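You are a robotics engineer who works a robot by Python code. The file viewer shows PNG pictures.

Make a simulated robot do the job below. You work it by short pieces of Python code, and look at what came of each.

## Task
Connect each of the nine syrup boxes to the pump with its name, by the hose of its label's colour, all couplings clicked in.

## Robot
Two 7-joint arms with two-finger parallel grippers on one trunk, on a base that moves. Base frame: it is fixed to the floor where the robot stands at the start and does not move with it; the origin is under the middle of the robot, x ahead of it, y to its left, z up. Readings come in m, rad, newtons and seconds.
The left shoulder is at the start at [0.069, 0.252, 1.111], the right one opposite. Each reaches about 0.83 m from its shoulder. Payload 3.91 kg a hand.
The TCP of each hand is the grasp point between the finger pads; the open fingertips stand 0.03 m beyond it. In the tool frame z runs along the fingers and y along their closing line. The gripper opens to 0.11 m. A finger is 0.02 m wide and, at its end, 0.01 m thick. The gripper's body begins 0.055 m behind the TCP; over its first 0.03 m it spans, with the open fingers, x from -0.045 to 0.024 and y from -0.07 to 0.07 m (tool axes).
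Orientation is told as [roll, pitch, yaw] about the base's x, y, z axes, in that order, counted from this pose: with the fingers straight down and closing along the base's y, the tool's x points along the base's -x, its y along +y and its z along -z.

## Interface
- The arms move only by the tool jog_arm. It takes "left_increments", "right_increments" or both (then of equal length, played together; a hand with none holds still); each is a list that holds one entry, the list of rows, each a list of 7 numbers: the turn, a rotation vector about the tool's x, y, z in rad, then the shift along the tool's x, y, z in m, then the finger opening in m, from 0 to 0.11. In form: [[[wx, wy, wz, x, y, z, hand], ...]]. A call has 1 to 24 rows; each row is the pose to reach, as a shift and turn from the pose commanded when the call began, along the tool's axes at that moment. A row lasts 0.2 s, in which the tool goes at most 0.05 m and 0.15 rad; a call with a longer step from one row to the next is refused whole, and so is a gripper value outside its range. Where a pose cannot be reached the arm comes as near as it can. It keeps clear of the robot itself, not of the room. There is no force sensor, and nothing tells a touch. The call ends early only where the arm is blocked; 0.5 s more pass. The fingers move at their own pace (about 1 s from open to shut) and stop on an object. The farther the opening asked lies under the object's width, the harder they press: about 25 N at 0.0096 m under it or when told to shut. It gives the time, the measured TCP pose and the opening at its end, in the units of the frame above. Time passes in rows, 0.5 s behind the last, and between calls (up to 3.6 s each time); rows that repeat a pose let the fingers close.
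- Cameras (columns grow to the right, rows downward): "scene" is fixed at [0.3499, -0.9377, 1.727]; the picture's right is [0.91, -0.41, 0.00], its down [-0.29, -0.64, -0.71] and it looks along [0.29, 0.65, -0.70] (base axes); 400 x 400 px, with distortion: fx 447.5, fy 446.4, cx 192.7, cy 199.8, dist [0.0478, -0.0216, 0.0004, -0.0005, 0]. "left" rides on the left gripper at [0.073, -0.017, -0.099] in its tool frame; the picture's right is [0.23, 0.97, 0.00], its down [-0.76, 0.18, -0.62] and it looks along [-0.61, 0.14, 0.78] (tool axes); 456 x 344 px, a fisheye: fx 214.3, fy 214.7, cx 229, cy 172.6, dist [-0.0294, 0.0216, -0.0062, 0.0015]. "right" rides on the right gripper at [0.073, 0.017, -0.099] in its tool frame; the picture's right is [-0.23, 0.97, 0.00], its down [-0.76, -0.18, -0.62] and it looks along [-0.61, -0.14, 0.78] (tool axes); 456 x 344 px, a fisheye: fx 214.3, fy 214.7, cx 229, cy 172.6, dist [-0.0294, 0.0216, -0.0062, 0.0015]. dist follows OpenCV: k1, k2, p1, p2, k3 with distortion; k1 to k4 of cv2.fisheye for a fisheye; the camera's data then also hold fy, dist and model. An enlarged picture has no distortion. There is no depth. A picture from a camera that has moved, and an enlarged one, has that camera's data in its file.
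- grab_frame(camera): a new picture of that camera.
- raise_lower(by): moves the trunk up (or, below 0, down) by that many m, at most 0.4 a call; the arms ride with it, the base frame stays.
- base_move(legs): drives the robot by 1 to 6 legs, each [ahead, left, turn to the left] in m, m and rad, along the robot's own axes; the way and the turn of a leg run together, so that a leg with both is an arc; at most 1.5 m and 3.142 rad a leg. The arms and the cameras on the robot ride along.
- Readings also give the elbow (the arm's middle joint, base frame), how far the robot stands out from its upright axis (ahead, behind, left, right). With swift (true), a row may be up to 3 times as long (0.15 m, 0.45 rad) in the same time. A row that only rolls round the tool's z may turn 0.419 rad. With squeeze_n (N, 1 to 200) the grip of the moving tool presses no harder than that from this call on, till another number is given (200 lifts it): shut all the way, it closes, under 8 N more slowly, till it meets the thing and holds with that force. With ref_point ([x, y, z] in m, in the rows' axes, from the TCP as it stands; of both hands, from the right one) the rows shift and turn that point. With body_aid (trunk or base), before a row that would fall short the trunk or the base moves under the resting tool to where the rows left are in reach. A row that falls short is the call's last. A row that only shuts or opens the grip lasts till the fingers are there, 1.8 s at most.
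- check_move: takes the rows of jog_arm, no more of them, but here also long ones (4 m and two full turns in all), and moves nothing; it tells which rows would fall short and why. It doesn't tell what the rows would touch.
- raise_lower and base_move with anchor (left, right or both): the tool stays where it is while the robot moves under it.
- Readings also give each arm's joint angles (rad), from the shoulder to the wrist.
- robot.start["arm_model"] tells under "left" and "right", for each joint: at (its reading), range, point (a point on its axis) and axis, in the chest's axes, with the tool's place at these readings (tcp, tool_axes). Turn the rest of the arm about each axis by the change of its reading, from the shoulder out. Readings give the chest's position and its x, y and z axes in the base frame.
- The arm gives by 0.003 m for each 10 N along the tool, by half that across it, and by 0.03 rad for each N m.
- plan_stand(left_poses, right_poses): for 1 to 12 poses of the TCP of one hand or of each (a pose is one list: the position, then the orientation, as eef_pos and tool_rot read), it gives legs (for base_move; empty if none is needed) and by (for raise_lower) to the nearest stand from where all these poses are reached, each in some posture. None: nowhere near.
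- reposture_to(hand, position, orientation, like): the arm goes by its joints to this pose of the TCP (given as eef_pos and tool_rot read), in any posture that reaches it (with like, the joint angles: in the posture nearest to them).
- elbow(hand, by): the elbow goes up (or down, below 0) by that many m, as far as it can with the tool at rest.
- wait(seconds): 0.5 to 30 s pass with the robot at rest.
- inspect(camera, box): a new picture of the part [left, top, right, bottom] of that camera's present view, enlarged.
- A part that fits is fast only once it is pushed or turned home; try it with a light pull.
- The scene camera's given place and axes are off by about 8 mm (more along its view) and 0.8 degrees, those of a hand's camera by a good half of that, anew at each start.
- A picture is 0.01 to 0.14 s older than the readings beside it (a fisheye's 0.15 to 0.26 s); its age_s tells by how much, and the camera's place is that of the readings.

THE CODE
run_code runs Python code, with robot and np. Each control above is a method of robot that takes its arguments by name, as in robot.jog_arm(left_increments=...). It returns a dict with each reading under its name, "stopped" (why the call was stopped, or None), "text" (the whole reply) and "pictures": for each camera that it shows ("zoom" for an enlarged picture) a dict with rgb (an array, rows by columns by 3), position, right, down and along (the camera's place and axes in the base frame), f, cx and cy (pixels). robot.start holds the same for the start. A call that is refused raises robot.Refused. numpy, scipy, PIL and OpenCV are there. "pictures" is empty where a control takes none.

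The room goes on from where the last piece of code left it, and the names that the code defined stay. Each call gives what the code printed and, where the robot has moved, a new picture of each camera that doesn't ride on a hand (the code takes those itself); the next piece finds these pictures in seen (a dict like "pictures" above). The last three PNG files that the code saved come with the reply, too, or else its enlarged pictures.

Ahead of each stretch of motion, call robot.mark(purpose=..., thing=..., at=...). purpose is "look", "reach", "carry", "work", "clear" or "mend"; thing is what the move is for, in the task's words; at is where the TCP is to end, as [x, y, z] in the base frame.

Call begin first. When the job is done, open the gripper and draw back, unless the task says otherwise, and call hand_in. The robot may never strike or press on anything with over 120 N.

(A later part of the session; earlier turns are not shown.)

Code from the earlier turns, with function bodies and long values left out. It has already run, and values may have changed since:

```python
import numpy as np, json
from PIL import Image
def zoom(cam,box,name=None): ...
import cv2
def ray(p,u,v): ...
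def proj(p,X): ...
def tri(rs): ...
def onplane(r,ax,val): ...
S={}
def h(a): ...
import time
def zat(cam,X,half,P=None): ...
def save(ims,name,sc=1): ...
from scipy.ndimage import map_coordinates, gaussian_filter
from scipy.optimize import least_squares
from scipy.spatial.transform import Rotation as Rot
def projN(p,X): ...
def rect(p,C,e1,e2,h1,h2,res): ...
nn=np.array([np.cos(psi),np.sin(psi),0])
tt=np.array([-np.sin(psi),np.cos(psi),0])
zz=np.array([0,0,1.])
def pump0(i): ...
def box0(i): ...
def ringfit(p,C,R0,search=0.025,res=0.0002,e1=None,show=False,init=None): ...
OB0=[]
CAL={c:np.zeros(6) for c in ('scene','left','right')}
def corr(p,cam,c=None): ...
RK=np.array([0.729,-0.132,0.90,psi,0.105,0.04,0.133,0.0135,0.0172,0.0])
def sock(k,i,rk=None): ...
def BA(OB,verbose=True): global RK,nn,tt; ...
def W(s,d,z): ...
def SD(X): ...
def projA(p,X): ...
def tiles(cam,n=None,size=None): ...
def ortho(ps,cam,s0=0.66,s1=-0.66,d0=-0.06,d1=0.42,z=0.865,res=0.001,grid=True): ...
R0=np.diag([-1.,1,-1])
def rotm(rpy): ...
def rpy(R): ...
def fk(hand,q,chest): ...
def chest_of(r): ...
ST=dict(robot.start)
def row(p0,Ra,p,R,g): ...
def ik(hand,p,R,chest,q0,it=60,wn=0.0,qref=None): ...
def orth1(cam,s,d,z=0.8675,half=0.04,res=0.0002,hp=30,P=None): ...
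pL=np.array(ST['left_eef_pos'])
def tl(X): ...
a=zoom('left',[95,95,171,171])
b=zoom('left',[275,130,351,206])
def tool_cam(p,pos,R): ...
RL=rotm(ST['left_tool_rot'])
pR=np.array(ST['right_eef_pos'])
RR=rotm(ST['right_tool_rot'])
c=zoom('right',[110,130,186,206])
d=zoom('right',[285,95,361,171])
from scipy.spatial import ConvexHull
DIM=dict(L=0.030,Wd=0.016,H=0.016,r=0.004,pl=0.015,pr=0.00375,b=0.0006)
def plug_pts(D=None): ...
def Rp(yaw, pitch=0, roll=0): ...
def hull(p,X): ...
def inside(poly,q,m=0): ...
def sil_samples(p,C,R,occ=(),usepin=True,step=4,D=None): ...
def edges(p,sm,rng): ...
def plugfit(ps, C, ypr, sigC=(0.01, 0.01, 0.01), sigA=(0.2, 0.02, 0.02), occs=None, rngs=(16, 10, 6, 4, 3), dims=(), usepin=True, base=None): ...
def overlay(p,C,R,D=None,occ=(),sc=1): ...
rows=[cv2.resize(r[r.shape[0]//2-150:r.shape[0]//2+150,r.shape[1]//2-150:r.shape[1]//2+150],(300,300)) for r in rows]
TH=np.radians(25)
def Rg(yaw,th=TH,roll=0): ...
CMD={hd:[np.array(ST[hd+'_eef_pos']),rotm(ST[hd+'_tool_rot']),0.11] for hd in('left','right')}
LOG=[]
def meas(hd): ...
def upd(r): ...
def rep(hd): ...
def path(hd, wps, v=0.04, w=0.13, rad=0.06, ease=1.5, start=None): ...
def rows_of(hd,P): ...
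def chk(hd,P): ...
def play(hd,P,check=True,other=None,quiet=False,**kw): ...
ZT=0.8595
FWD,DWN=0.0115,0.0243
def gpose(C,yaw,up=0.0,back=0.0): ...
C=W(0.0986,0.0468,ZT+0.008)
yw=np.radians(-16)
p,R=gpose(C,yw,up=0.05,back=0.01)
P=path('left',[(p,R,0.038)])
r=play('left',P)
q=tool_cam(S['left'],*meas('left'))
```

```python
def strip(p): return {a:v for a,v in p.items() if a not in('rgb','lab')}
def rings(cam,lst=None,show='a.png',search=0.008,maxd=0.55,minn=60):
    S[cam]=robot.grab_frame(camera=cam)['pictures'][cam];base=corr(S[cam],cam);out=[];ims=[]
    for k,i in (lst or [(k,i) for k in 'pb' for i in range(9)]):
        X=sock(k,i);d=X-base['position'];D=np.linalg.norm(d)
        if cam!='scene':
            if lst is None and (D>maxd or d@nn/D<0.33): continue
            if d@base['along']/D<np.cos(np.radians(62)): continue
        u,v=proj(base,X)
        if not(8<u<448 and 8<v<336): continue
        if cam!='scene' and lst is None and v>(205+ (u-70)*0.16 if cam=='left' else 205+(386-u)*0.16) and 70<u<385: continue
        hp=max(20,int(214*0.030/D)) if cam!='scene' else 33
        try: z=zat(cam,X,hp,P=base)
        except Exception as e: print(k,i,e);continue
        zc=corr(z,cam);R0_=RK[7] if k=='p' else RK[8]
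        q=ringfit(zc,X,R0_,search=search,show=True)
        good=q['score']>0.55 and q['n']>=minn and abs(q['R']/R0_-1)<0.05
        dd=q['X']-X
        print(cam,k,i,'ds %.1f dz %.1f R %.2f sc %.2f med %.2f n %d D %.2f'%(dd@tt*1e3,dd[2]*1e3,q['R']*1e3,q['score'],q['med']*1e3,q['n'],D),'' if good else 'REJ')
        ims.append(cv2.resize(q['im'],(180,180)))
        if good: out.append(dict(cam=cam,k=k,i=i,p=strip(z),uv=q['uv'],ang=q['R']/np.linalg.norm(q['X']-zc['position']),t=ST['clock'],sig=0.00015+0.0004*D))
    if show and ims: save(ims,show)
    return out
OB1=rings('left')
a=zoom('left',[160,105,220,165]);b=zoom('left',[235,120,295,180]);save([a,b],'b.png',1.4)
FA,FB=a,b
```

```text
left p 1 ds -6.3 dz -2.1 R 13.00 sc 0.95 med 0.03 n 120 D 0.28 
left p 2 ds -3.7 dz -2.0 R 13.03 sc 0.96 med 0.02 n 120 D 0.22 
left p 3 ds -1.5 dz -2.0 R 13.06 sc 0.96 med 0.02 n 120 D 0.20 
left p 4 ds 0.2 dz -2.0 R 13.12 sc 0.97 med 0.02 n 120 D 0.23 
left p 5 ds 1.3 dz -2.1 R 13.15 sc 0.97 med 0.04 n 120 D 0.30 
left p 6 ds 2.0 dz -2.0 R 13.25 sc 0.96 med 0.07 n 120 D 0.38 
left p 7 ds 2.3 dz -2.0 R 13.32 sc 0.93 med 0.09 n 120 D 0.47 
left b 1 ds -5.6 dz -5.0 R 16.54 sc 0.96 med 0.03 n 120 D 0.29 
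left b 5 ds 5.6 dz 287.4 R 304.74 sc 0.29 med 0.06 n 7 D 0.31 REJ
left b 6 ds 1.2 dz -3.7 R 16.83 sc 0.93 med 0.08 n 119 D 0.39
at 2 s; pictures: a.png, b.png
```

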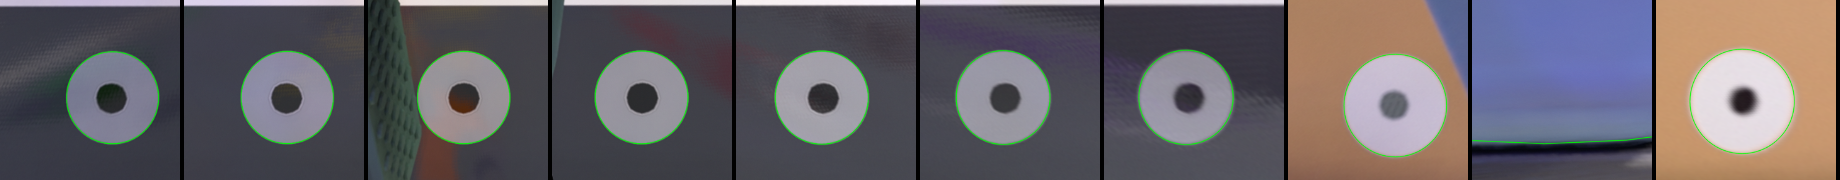

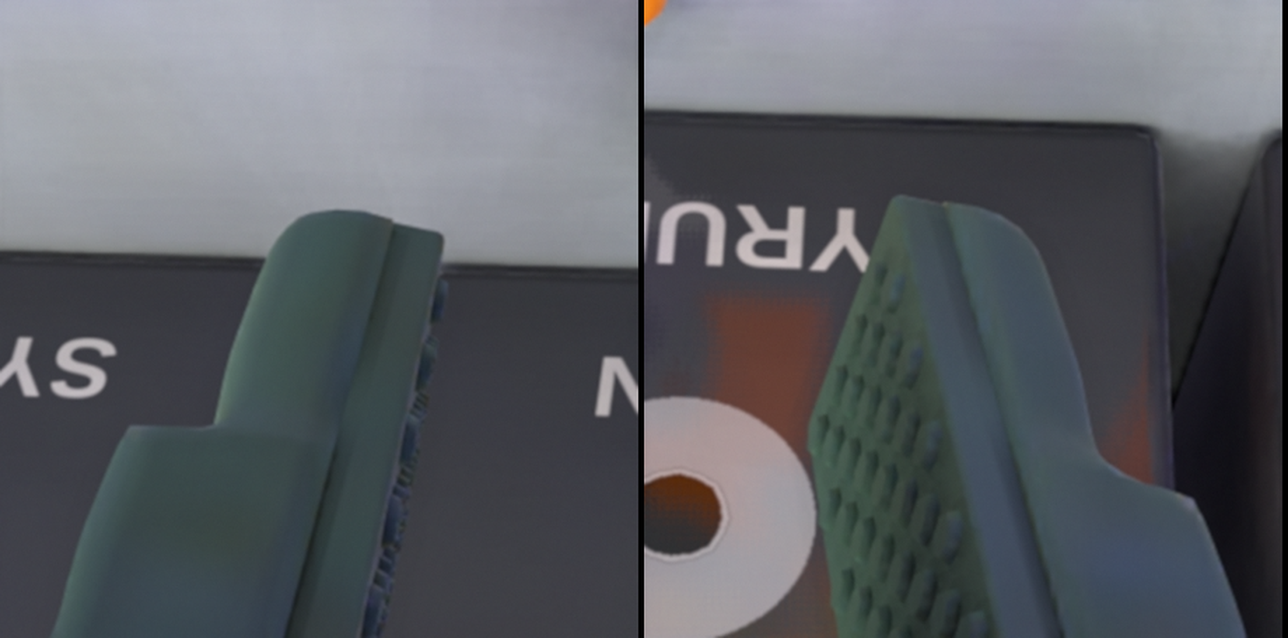

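```python
def nomcam(hd):
    sg=-1 if hd=='left' else 1
    al=np.array([-0.6072,-sg*0.1413,0.7819]);rt=np.array([-sg*0.2273,0.9738,0]);al/=np.linalg.norm(al);rt-=al*(al@rt);rt/=np.linalg.norm(rt)
    return dict(position=np.array([0.0733,sg*0.017,-0.0993]),right=rt,down=np.cross(al,rt),along=al)
def intool(p,hd): q=dict(p);q.update(nomcam(hd));return q
def toolpose(p,hd):
    n=nomcam(hd);Rn=np.stack([n['right'],n['down'],n['along']],1);Rw=np.stack([p['right'],p['down'],p['along']],1)
    U,_,Vt=np.linalg.svd(Rw@Rn.T);R=U@Vt;return p['position']-R@n['position'],R
FO=[]
a0=dict(f=None)
# intrinsics of the earlier finger zooms are reproduced by the same boxes
za=zoom('left',[95,95,171,171]);zb=zoom('left',[275,130,351,206]);zc=zoom('right',[110,130,186,206]);zd=zoom('right',[285,95,361,171])
for hd,p,uv,sx,sy,g in [('left',za,(467,243),1,-1,.11),('left',za,(470,405),-1,-1,.11),('left',zb,(238,182),1,1,.11),('left',zb,(155,328),-1,1,.11),
     ('left',FA,(444,235),1,-1,.038),('left',FB,(253,195),1,1,.038),('left',FB,(166,422),-1,1,.038),
     ('right',zc,(418,191),1,-1,.11),('right',zc,(497,336),-1,-1,.11),('right',zd,(191,255),1,1,.11),('right',zd,(188,420),-1,1,.11)]:
    FO.append(dict(hd=hd,p=strip(intool(p,hd)),uv=(np.array(uv)+.5)/1.4-.5,sx=sx,sy=sy,g=g))
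FG=np.array([0.0097,0.001,0.03])
def BA(OB,verbose=True,snap=0.0004):
    global RK,nn,tt,FG
    ts=sorted({(o['cam'],o.get('t',0)) for o in OB if o['cam']!='scene'});ti={t:i for i,t in enumerate(ts)}
    def f(x):
        rk=x[:10];cal=dict(scene=x[10:16],left=x[16:22],right=x[22:28]);fg=x[28:31];ex=x[31:].reshape(-1,6);r=[];cache={}
        for o in OB:
            key=(o['cam'],o.get('t',0))
            if key not in cache: cache[key]=corr(o['p'],o['cam'],cal[o['cam']]+(ex[ti[key]] if key in ti else 0))
            p=dict(cache[key]);p.update(f=o['p']['f'],cx=o['p']['cx'],cy=o['p']['cy']);X=sock(o['k'],o['i'],rk)
            org,d=ray(p,*o['uv']);D=np.linalg.norm(X-org)
            r+=list(np.cross(X-org,d)/o.get('sig',0.0004))
            r.append((o['ang']*D-(rk[7] if o['k']=='p' else rk[8]))/0.0001)
        for o in FO:
            org,d=ray(corr(o['p'],o['hd'],cal[o['hd']]),*o['uv']);X=np.array([o['sx']*fg[0],o['sy']*(o['g']/2+fg[1]),fg[2]])
            r+=list(np.cross(X-org,d)/0.0004)
        for c,(a,b) in dict(scene=(0.008,0.011),left=(0.003,0.006),right=(0.003,0.006)).items():
            r+=list(cal[c][:3]/a)+list(cal[c][3:]/b)
        r.append(rk[9]/0.0003);r+=list((fg-[0.0097,0.0007,0.03])/[0.0004,0.0005,0.0005])
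        r+=list((ex/np.array([snap]*3+[snap*2.5]*3)).ravel())
        return np.array(r)
    s=least_squares(f,np.r_[RK,CAL['scene'],CAL['left'],CAL['right'],FG,np.zeros(6*len(ts))],loss='soft_l1',f_scale=2,x_scale=0.001)
    RK=s.x[:10];CAL.update(scene=s.x[10:16],left=s.x[16:22],right=s.x[22:28]);FG=s.x[28:31]
    nn=np.array([np.cos(RK[3]),np.sin(RK[3]),0]);tt=np.array([-np.sin(RK[3]),np.cos(RK[3]),0])
    sd=np.sqrt(np.diag(np.linalg.inv(s.jac.T@s.jac)))
    if verbose:
        print('RK',RK,np.degrees(RK[3]));print('sd',sd[:10]);print(CAL,FG);print('rms rings',np.sqrt(np.mean(s.fun[:4*len(OB)]**2)),'fingers',np.sqrt(np.mean(s.fun[4*len(OB):4*len(OB)+3*len(FO)]**2)))
        print(dict(zip(ts,np.round(s.x[31:].reshape(-1,6)*1e3,1).tolist())))
    return s
OB=OB0+OB1
s=BA(OB)
ims=[]
for X,y_,cams in [(C,-16,['left','scene']),(W(0.164,0.047,0.866),12,['left']),(W(0.233,0.108,0.866),78,['left'])]:
    ps=[corr(zat(c,X,33 if c=='scene' else 38,P=corr(S[c],c)),c) for c in cams]
    f=plugfit(ps,X,[np.radians(y_),0,0],rngs=(40,25,16,10,6,4,3))
    print(SD(f['C']),np.degrees(f['ypr']).round(1),f['med'],f['n']);ims+=[overlay(p,f['C'],f['R']) for p in ps]
save(ims,'a.png')
```

```text
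RK [ 0.7367 -0.1252  0.8996  0.2411  0.1058  0.0347  0.1297  0.0136  0.0171 -0.0001] 13.811832694116122
sd [0.0011 0.0005 0.0009 0.0019 0.0002 0.0004 0.0003 0.     0.     0.0002]
{'scene': array([ 0.0034, -0.    , -0.0068,  0.0094,  0.0033,  0.0008]), 'left': array([ 0.0002, -0.0024,  0.0039, -0.0067,  0.0048,  0.0033]), 'right': array([-0.0032, -0.002 , -0.0006,  0.0005, -0.0027,  0.0032])} [0.0096 0.001  0.0297]
rms rings 0.3431746584072459 fingers 0.3459005974617225
{('left', 0): [-0.3, 0.2, 0.2, -0.5, -0.9, 0.3], ('left', 2.5): [0.4, -0.0, -0.2, 0.2, 1.1, -0.0], ('right', 0): [-0.1, -0.0, -0.1, 0.0, -0.1, 0.3]}
[0.0996 0.0473 0.8588] [-16.   -0.1   4.4] 0.2757562783434666 226
[0.169  0.0398 0.8559] [12.8  1.2  1.1] 0.2647961670125045 123
[0.2361 0.1094 0.8584] [79.7 -0.3 -0.2] 0.24379521922969674 77
at 2 s; pictures: a.png
```

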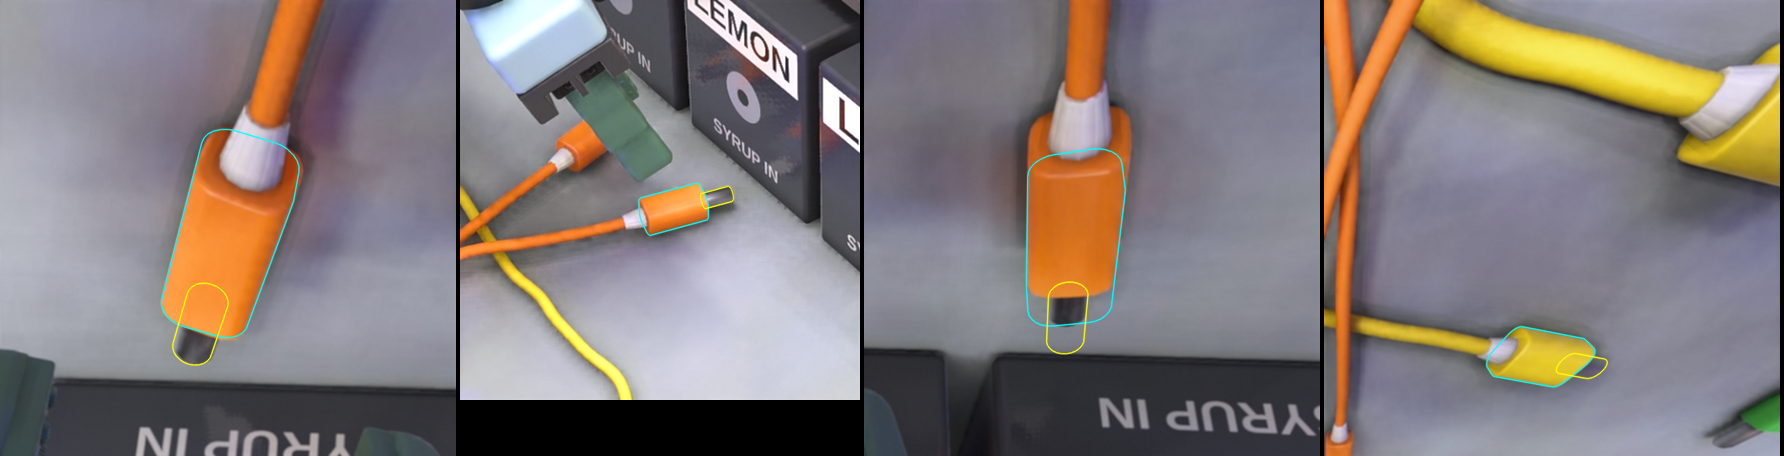

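```python
ZT=0.8505
def sync(hd):
    S[hd]=robot.grab_frame(camera=hd)['pictures'][hd]
    p,R=toolpose(S[hd],hd);e=p-CMD[hd][0]
    print('sync',hd,np.round(np.array([e@tt,e@nn,e[2]])*1e3,1),np.round(Rot.from_matrix(R@CMD[hd][1].T).as_rotvec(),4))
    CMD[hd][0]=p;CMD[hd][1]=R
def camerr(hd):
    S[hd]=robot.grab_frame(camera=hd)['pictures'][hd]
    p,R=toolpose(S[hd],hd);e=p-CMD[hd][0]
    print('cam-derived err (s,fwd,z)',np.round(np.array([e@tt,e@nn,e[2]])*1e3,2),np.round(Rot.from_matrix(R@CMD[hd][1].T).as_rotvec(),4))
    return e
sync('left')
C=W(0.0996,0.0473,0.8586);yw=np.radians(-16)
p,R=gpose(C,yw)
P=path('left',[(p,R,0.038)],v=0.025);print(len(P))
r=play('left',P);camerr('left')
X=C
ps=[corr(zat(c,X,33 if c=='scene' else 38,P=corr(S[c],c)),c) for c in ['left','scene']]
save([overlay(p,C,Rp(yw)) for p in ps],'a.png',1.5)
```

```text
sync left [-1.9 -1.1 -0.8] [-0.0003 -0.002  -0.0046]
4
left t 3.7 sdz [0.1048 0.0585 0.883 ] err(s,fwd,z) mm [ 2.  -0.1  0.1] rot err [-0.    -0.003 -0.001] grip 0.0376 q [ 2.12 -0.02 -1.82  1.06 -1.82  1.16 -2.  ] elbow [0.409 0.241 1.112] stopped None
cam-derived err (s,fwd,z) [ 1.01  1.3  -0.58] [-0.0004 -0.0023 -0.0009]
at 4 s; pictures: scene, a.png
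```

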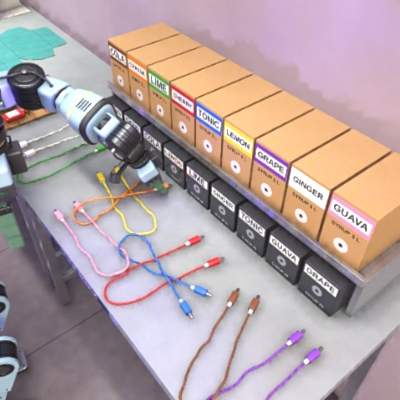

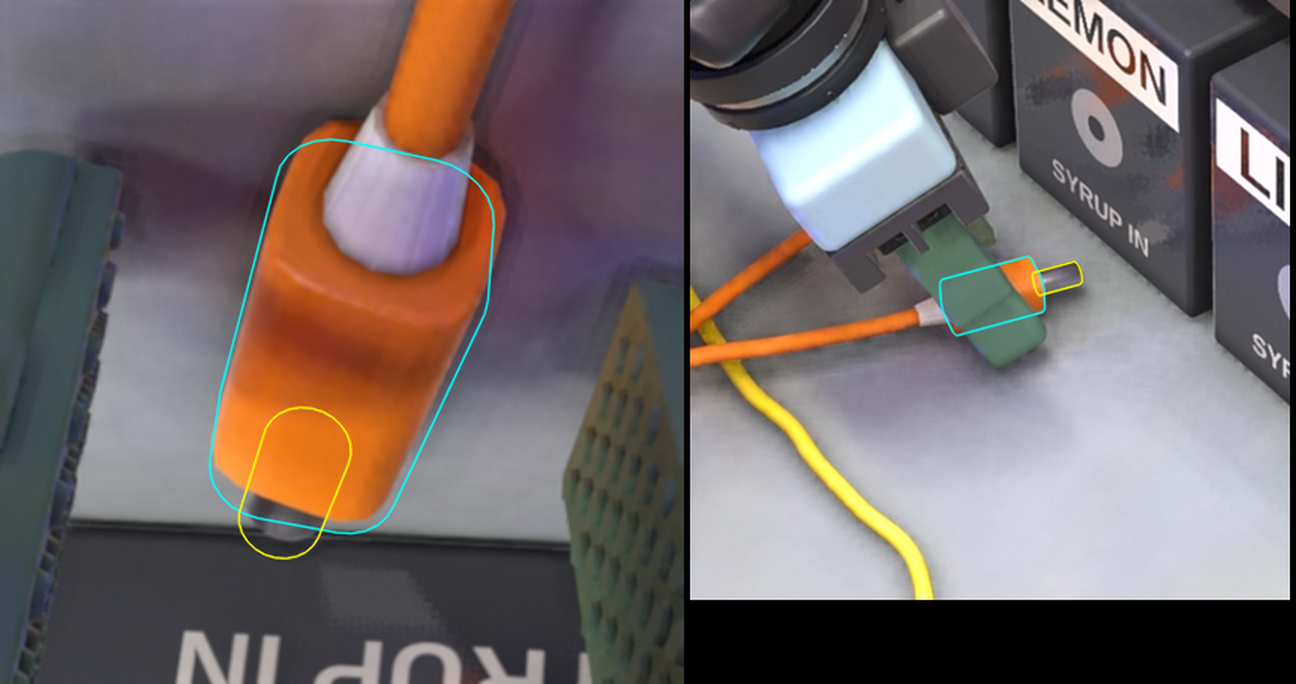

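```python
RB=Rg(-RK[3]).T   # plug-aligned axes (fwd,left,up) expressed in the tool frame
def tcam(p,hd): return corr(intool(p,hd),hd)
def finger_occ(p,g):
    out=[]
    for sy in(-1,1):
        X=np.array([[sx*0.0097,sy*(g/2+0.0003+t),z] for sx in(-1,1) for t in(0,0.011) for z in(0.0298,-0.02)])
        v,uv=hull(p,X);out.append(uv[v])
    return out
def inhand(hd,g=None,x0=None,name='a.png',sigA=(0.06,0.06,0.03),rngs=(30,20,12,8,5,4,3),sigC=(0.004,0.004,0.004),usepin=True):
    g=ST[hd+'_grip_width'] if g is None else g
    C0=RB@np.array([FWD,0,-DWN]) if x0 is None else x0['C'];a0=[0,0,0] if x0 is None else x0['ypr']
    base=tcam(S[hd],hd);p=tcam(zat(hd,C0+RB@[0.003,0,0],38,P=base),hd);occ=finger_occ(p,g)
    f=plugfit([p],C0,a0,sigC=sigC,sigA=sigA,occs=[occ],rngs=rngs,base=RB,usepin=usepin)
    f['tip']=f['C']+f['R'][:,0]*(0.015+DIM['pl'])
    print('in hand: centre(fwd,left,up)',np.round(RB.T@f['C']*1e3,2),'ypr',np.degrees(f['ypr']).round(1),'tip',np.round(RB.T@f['tip']*1e3,2),'med %.2f n %d'%(f['med'],f['n']))
    f['im']=overlay(p,f['C'],f['R'],occ=occ,sc=1.5);f['p']=p
    if name: save([f['im']],name)
    return f
f0=inhand('left')
OB2=rings('left',show=None)
p,R,_=CMD['left']
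r=play('left',[(p,R,0.0)],check=False);camerr('left')
f1=inhand('left',x0=None,name=None)
save([f0['im'],f1['im']],'a.png')
```

```text
in hand: centre(fwd,left,up) [ 11.74  -0.76 -26.15] ypr [ 0.   0.2 10.2] tip [ 41.04  -0.74 -26.07] med 0.50 n 178
left p 1 ds -3.2 dz -2.1 R 13.46 sc 0.95 med 0.03 n 120 D 0.26 
left p 2 ds -1.8 dz -2.0 R 13.34 sc 0.89 med 0.01 n 92 D 0.19 
left p 3 ds -0.6 dz -2.1 R 13.35 sc 0.65 med 0.01 n 69 D 0.17 
left p 4 ds 0.5 dz -2.1 R 13.37 sc 0.41 med 0.01 n 49 D 0.20 REJ
left p 5 ds 1.6 dz -2.2 R 13.37 sc 0.96 med 0.01 n 120 D 0.28 
left p 6 ds 2.7 dz -2.3 R 13.41 sc 0.95 med 0.02 n 120 D 0.37 
left b 5 ds 10.3 dz 10.0 R 16.84 sc 0.20 med 0.86 n 24 D 0.31 REJ
left t 4.2 sdz [0.1049 0.0583 0.8831] err(s,fwd,z) mm [2.1 0.  0.2] rot err [-0.    -0.003 -0.001] grip 0.0155 q [ 2.12 -0.02 -1.82  1.06 -1.82  1.16 -2.  ] elbow [0.409 0.241 1.112] stopped None
cam-derived err (s,fwd,z) [ 1.08  1.45 -0.51] [-0.0004 -0.0028 -0.0008]
in hand: centre(fwd,left,up) [ 10.44  -0.37 -23.86] ypr [-0.6  0.1  3.1] tip [ 39.74  -0.71 -23.83] med 0.61 n 76
at 4 s; pictures: scene, a.png
```

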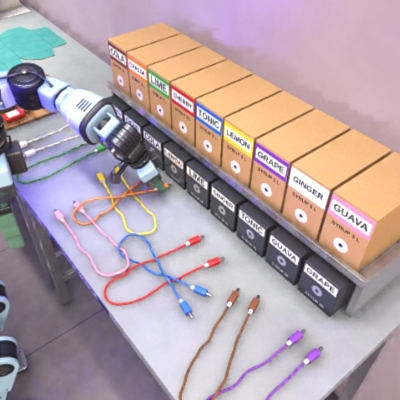

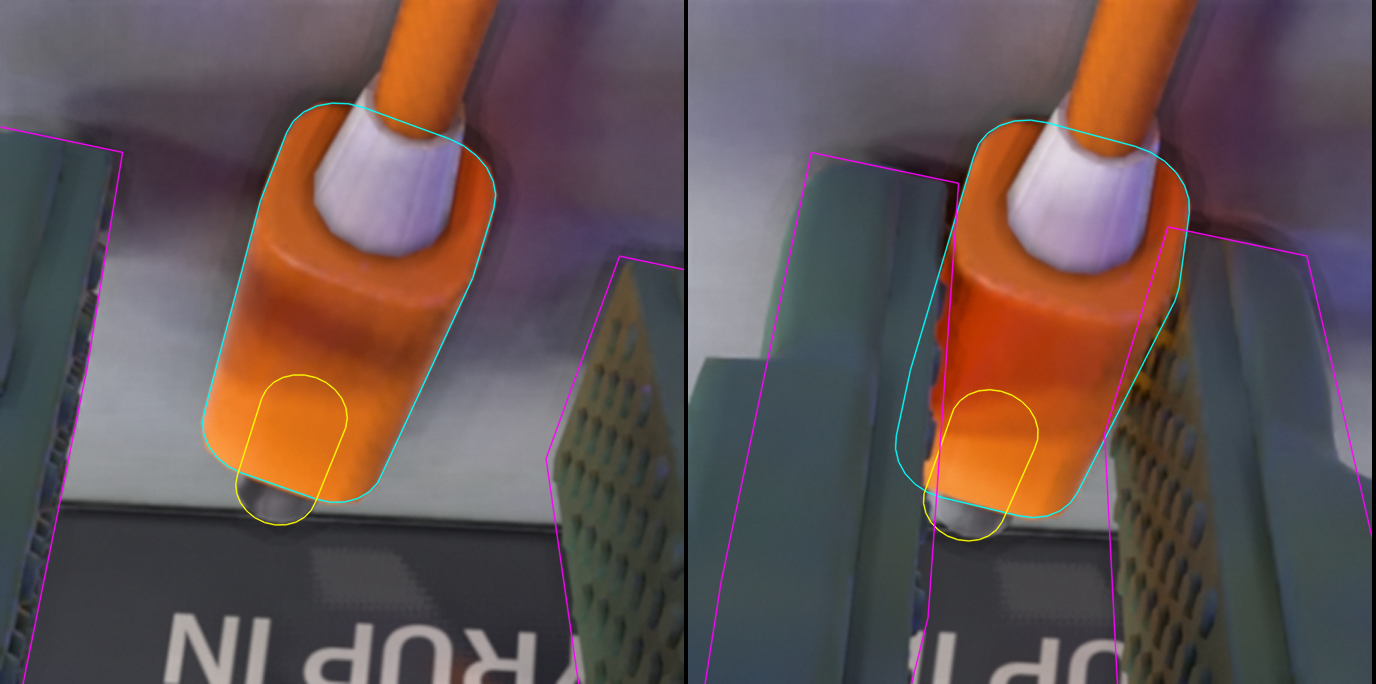

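```python
OB+=OB2
d2r=np.radians
def K(s,d,h,yaw=0,th=25,g=0.0,rad=None):
    k=(W(s,d,ZT+h),Rg(d2r(yaw),d2r(th)),g)
    return k if rad is None else k+(rad,)
P=path('left',[K(0.11,0.075,0.12,-12),K(0.26,0.15,0.29,0,45)]);print(len(P))
robot.mark(purpose='carry',thing='orange hose coupling to the ORANGE pump',at=list(map(float,sock('p',0)-0.0265*nn+DWN*zz)))
r=play('left',P)
def look(box=(0,60,260,320),cams=('left',),name='a.png'):
    ims=[cv2.resize(zoom('scene',list(box))['rgb'],(800,800),interpolation=cv2.INTER_CUBIC)]
    for c in cams:
        S[c]=robot.grab_frame(camera=c)['pictures'][c];ims.append(cv2.resize(S[c]['rgb'][::-1,::-1],None,fx=1.6,fy=1.6,interpolation=cv2.INTER_CUBIC))
    save(ims,name)
look((20,70,220,270))
a=zoom('right',[300,30,440,170]);b=zoom('scene',[40,150,150,260]);save([a,b],'b.png',1.5)
```

```text
10
left t 6.7 sdz [0.2618 0.149  1.1411] err(s,fwd,z) mm [1.8 1.  0.6] rot err [ 0.    -0.005  0.004] grip 0.0154 q [ 2.66  0.42 -1.7   1.93 -1.82  1.61 -1.43] elbow [0.568 0.276 1.284] stopped None
at 7 s; pictures: scene, a.png, b.png
```

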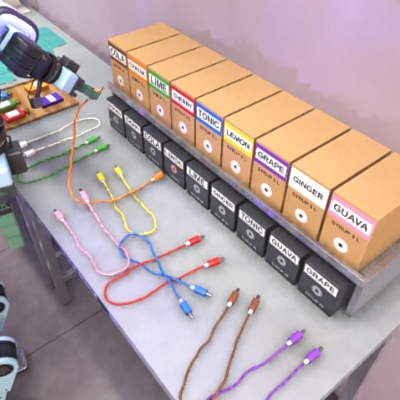

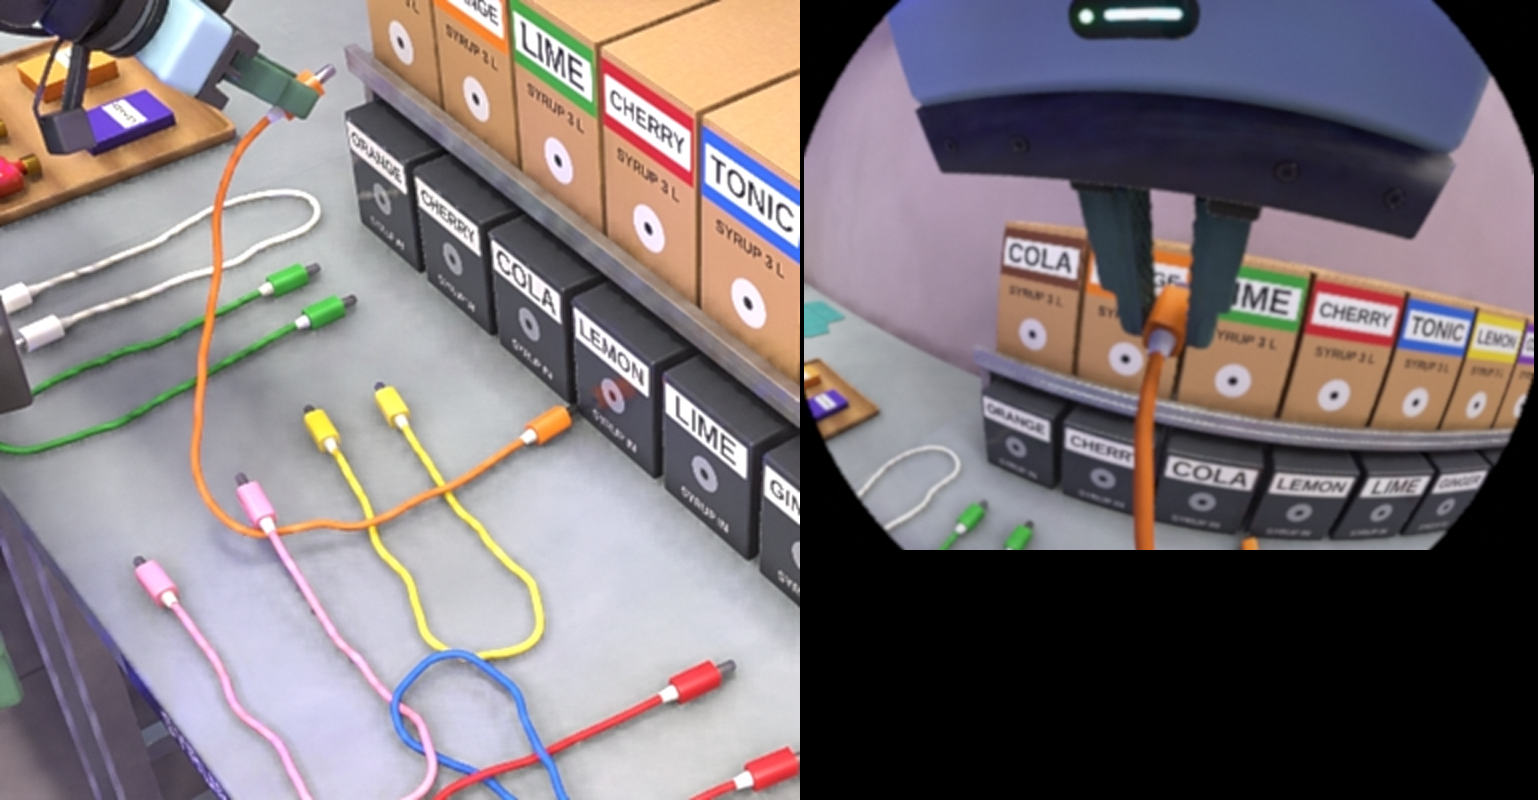

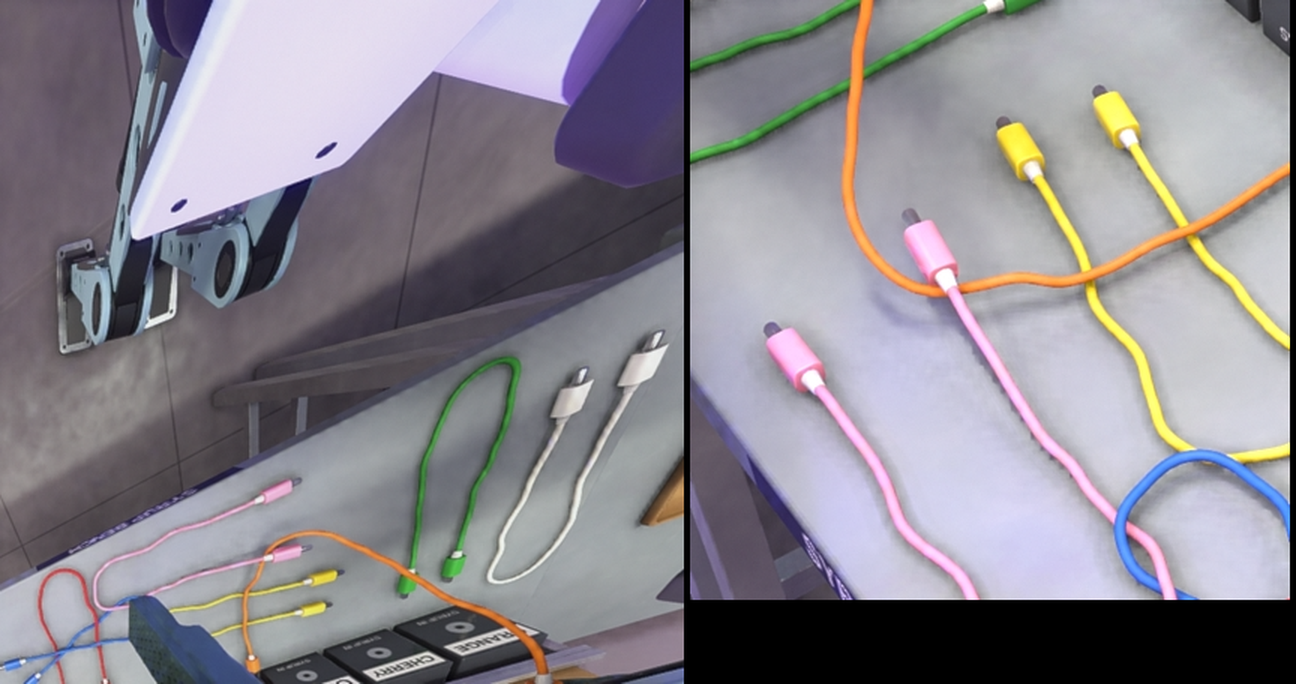

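```python
P=path('left',[K(0.38,0.22,0.45,0,60)],v=0.035);print(len(P))
r=play('left',P)
look((0,40,240,280))
a=zoom('scene',[40,130,170,260]);save([a],'b.png',2)
```

```text
8
NOT MOVED left hand would fall short: row 5, 6, 7, 8 (row 5: the arm would meet the robot's body; short by 0.029 m and 0.035 rad; the last pose is in reach with the trunk moved by 0.1 m; with body_aid the robot looks for a place from which the rows are in reach)
at 7 s; pictures: scene, a.png, b.png
```

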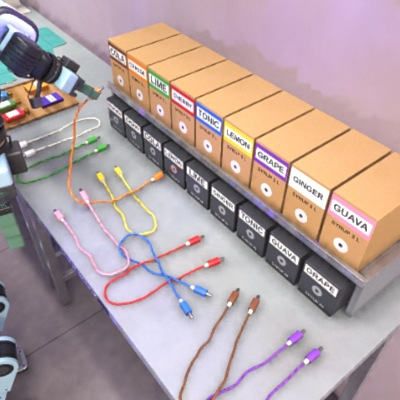

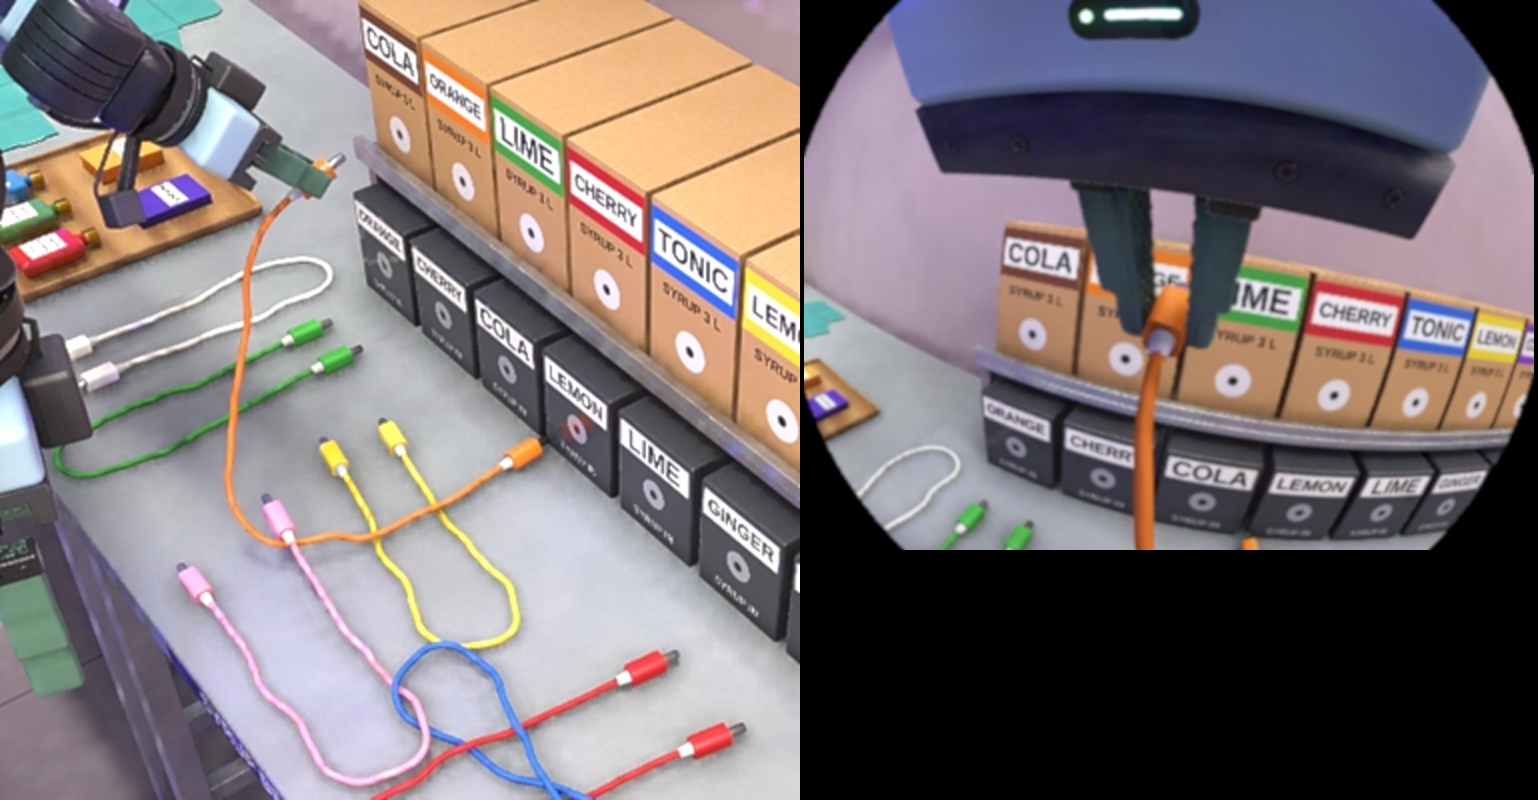

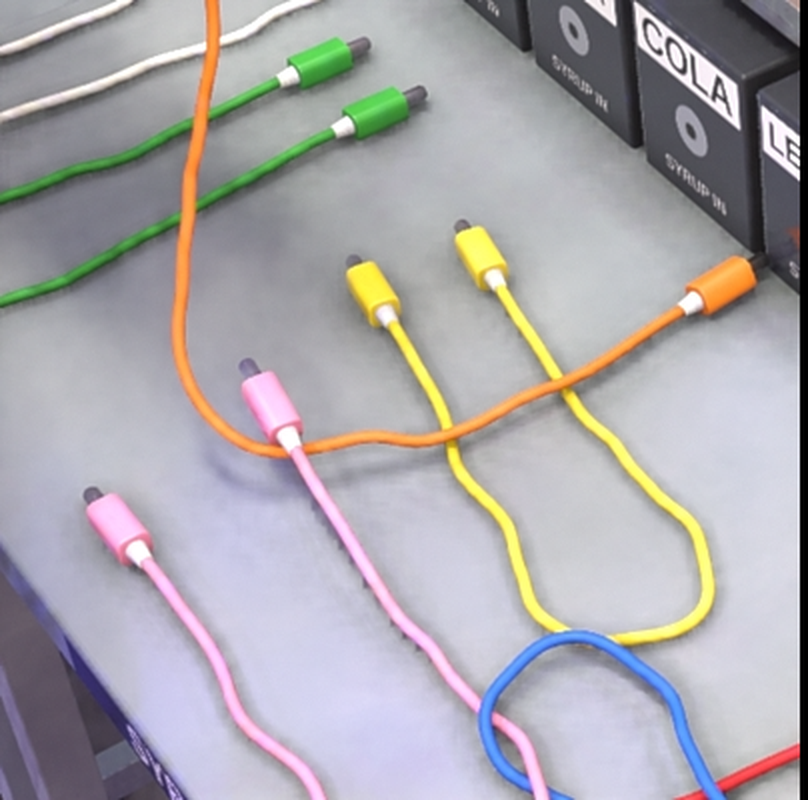

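```python
for k in [(0.38,0.22,0.45,0,80),(0.38,0.22,0.45,0,45),(0.38,0.15,0.45,0,60),(0.45,0.18,0.42,0,60),(0.45,0.18,0.42,20,70),(0.38,0.22,0.45,30,70),(0.38,0.22,0.45,-20,70),(0.30,0.18,0.48,0,70),(0.48,0.2,0.36,20,50),(0.38,0.22,0.45,45,90)]:
    print(k,chk('left',path('left',[K(*k)],v=0.035))[:170])
```

```text
(0.38, 0.22, 0.45, 0, 80) left hand would fall short: row 5, 6, 7, 8 (row 5: the arm would meet the robot's body; short by 0.015 m and 0.052 rad; the last pose is in reach with the trunk moved by 
(0.38, 0.22, 0.45, 0, 45) left hand would fall short: row 4, 5, 6, 7, 8 (row 4: the arm would meet the robot's body; short by 0.004 m and 0.0 rad; the last pose is in reach with the trunk moved by
(0.38, 0.15, 0.45, 0, 60) left hand would fall short: row 6, 7, 8 (row 6: the arm would meet the robot's body; short by 0.024 m and 0.035 rad; the last pose is in reach with the trunk moved by -0.
(0.45, 0.18, 0.42, 0, 60) every row is in reach
(0.45, 0.18, 0.42, 20, 70) left hand would fall short: row 7, 8, 9 (row 7: the arm would meet the robot's body; short by 0.004 m and 0.017 rad; the last pose is in reach with the trunk moved by 0.0
(0.38, 0.22, 0.45, 30, 70) left hand would fall short: row 4, 5, 6, 7, 8 (row 4: the arm would meet the robot's body; short by 0.021 m and 0.07 rad; the last pose is in reach with the trunk moved b
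(0.38, 0.22, 0.45, -20, 70) left hand would fall short: row 5, 6, 7, 8 (row 5: the arm would meet the robot's body; short by 0.028 m and 0.07 rad; another posture of the arm reaches the last pose; w
(0.3, 0.18, 0.48, 0, 70) left hand would fall short: row 5, 6, 7, 8 (row 5: the arm would meet the robot's body; short by 0.009 m and 0.017 rad; the last pose is in reach with the trunk moved by 
(0.48, 0.2, 0.36, 20, 50) every row is in reach
(0.38, 0.22, 0.45, 45, 90) left hand would fall short: row 5, 6, 7, 8, 9, 10 (row 5: the arm would meet the robot's body; short by 0.01 m and 0.052 rad; another posture of the arm reaches the last
at 7 s; pictures: scene
```

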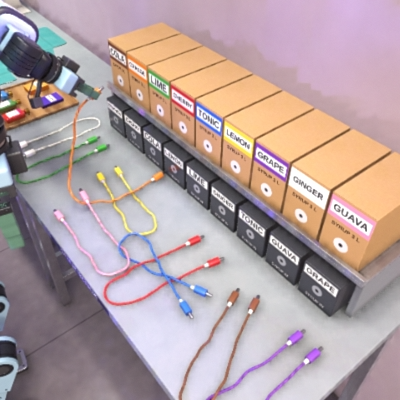

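```python
def after_body(r):
    upd(r)
    for hd in('left','right'): sync(hd)
    print({k:ST[k] for k in('stopped','robot x, y, heading','chest position','chest axes','trunk travel left (down, up)')},'base sd',SD(np.r_[ST['robot x, y, heading'][:2],0]))
    rep('left');rep('right')
r=robot.raise_lower(by=0.13);after_body(r)
look((0,40,240,280),cams=('right',))
```

```text
sync left [ -0.3   1.6 128.9] [-0.0033  0.0015 -0.0009]
sync right [ -1.1   1.  128.7] [-0.0008  0.0024 -0.0006]
{'stopped': None, 'robot x, y, heading': [0.0014, -0.0014, -0.002], 'chest position': [-0.0064, 0.0013, 1.2545], 'chest axes': [[0.9858, 0.0001, -0.1682], [-0.0001, 1.0, -0.0001], [0.1682, 0.0001, 0.9858]], 'trunk travel left (down, up)': [-0.505, 0.009]} base sd [0.2958 0.6845 0.    ]
left t 9.4 sdz [0.2597 0.1481 1.2689] err(s,fwd,z) mm [ 0.   0.3 -0.5] rot err [0.001 0.001 0.   ] grip 0.0154 q [ 2.18  0.39 -1.65  1.74 -1.94  1.59 -1.58] elbow [0.568 0.308 1.385] stopped None
right t 9.4 sdz [-0.1623  0.4875  1.3947] err(s,fwd,z) mm [-0.2  2.5  0.4] rot err [-0.001  0.005  0.001] grip 0.1103 q [ 0.14  2.2   0.6   1.71 -0.82  1.93 -2.65] elbow [-0.208  0.77   1.461] stopped None
at 10 s; pictures: scene, a.png
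```

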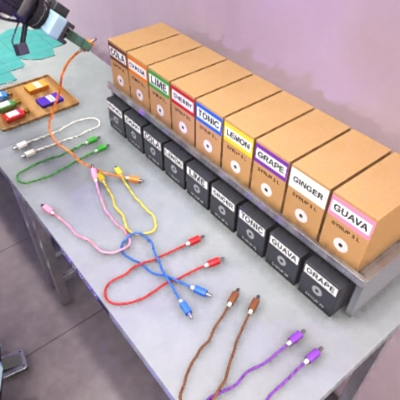

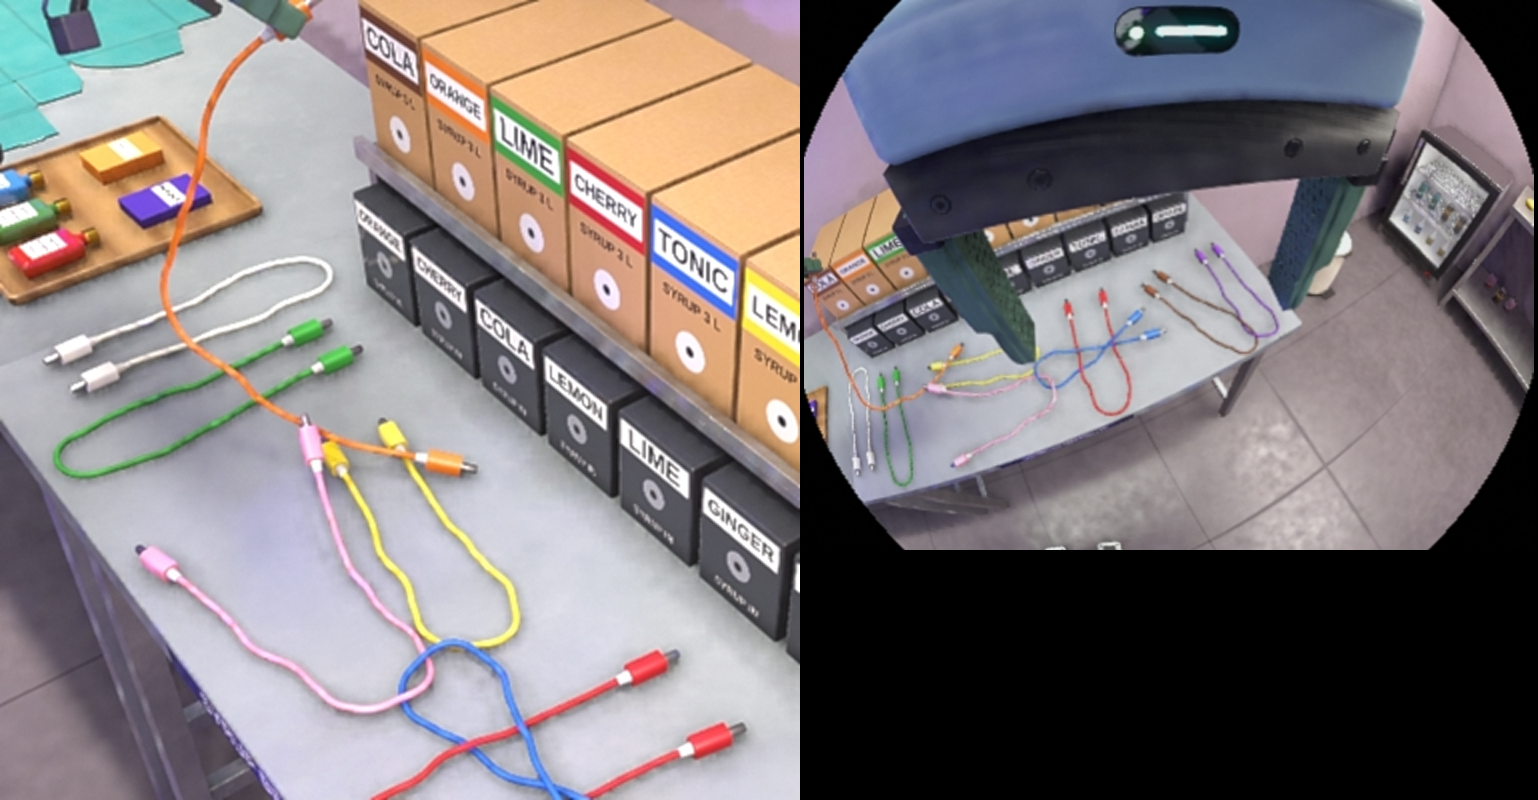

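```python
for k in [(0.32,0.23,0.60,0,70),(0.32,0.23,0.60,0,85),(0.34,0.21,0.58,0,60)]:
    P=path('left',[K(0.29,0.16,0.53,0,58),K(*k)],v=0.03);t=chk('left',P);print(k,t[:200])
    if 'every row' in t: break
r=play('left',P)
look((0,0,260,260),cams=('right',))
```

```text
(0.32, 0.23, 0.6, 0, 70) every row is in reach
left t 12.5 sdz [0.3184 0.2308 1.4521] err(s,fwd,z) mm [-1.6 -0.8  1.6] rot err [0.002 0.005 0.005] grip 0.0154 q [ 2.52  0.51 -1.53  1.98 -2.    1.79 -1.6 ] elbow [0.621 0.37  1.468] stopped None
at 14 s; pictures: scene, a.png
```

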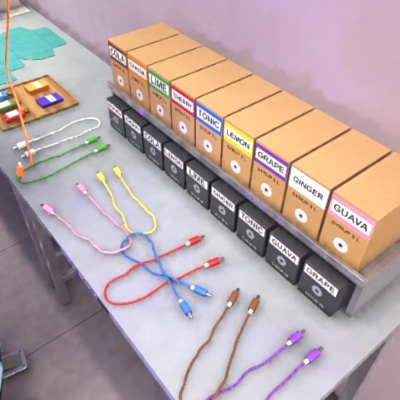

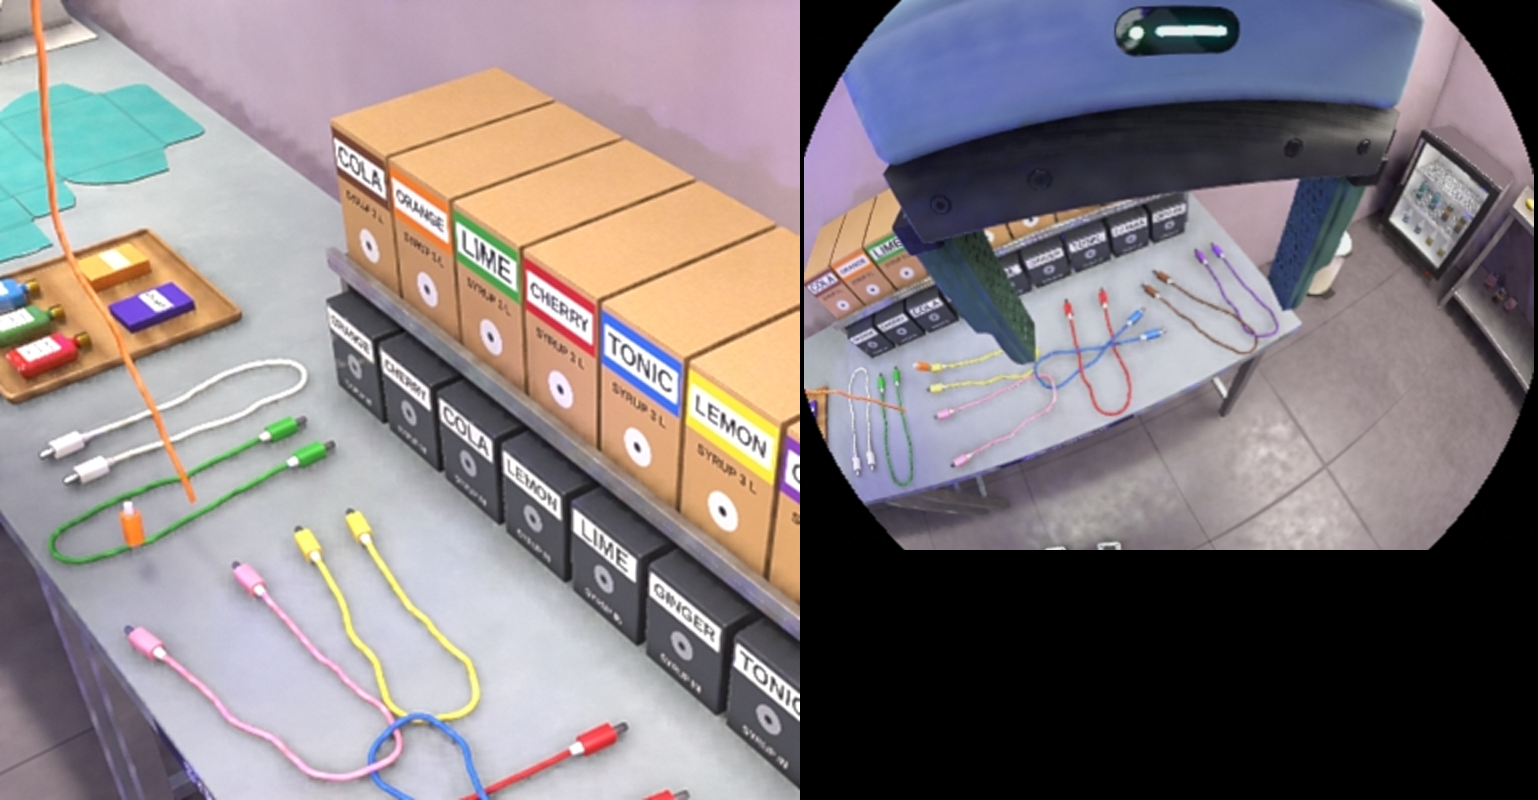

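```python
ims=[]
for i in range(4):
    r=robot.grab_frame(camera='scene');print(r['text'][:80]);ims.append(cv2.resize(r['pictures']['scene']['rgb'][0:260,0:150],None,fx=2.5,fy=2.5,interpolation=cv2.INTER_CUBIC));time.sleep(0.7)
save(ims,'a.png')
```

```text
taken
taken
taken
taken
at 22 s; pictures: a.png
```

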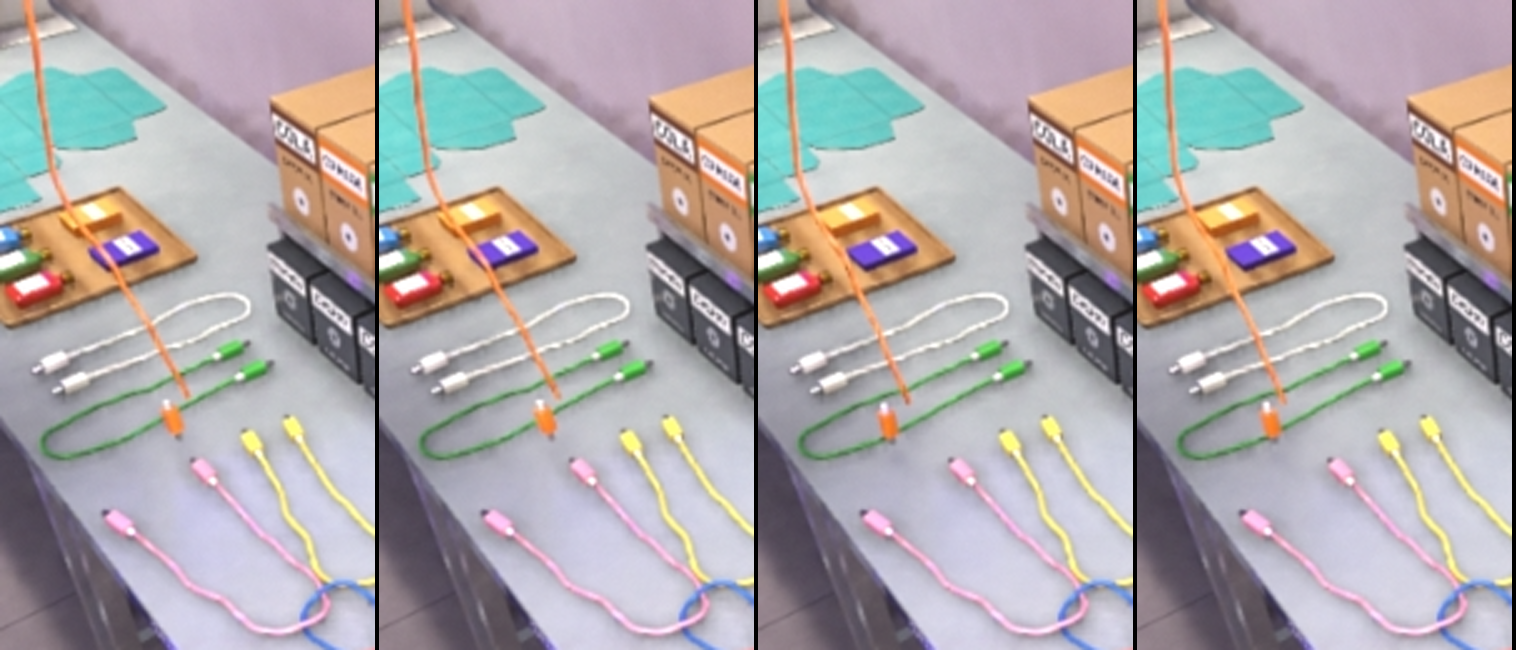

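```python
def spose(k,i,gap,tip=None,ds=0,dz=0,g=0.0):
    # TCP pose that puts the pin's tip 'gap' before the socket
    R=Rg(0);tip=RB@np.array([0.0402,0,-0.0245]) if tip is None else tip
    return (sock(k,i)-gap*nn+ds*tt+dz*zz-R@tip,R,g)
wp=[K(0.10,0.27,0.59,0,70,rad=0.04),K(0.18,0.27,0.51,0,62),K(0.31,0.26,0.39,0,50),K(0.42,0.22,0.26,0,38),K(0.43,0.12,0.12,0,27),spose('p',0,0.014)]
P=path('left',wp,v=0.042,ease=2);print(len(P),chk('left',P))
```

```text
24 every row is in reach
at 27 s; pictures: scene
```

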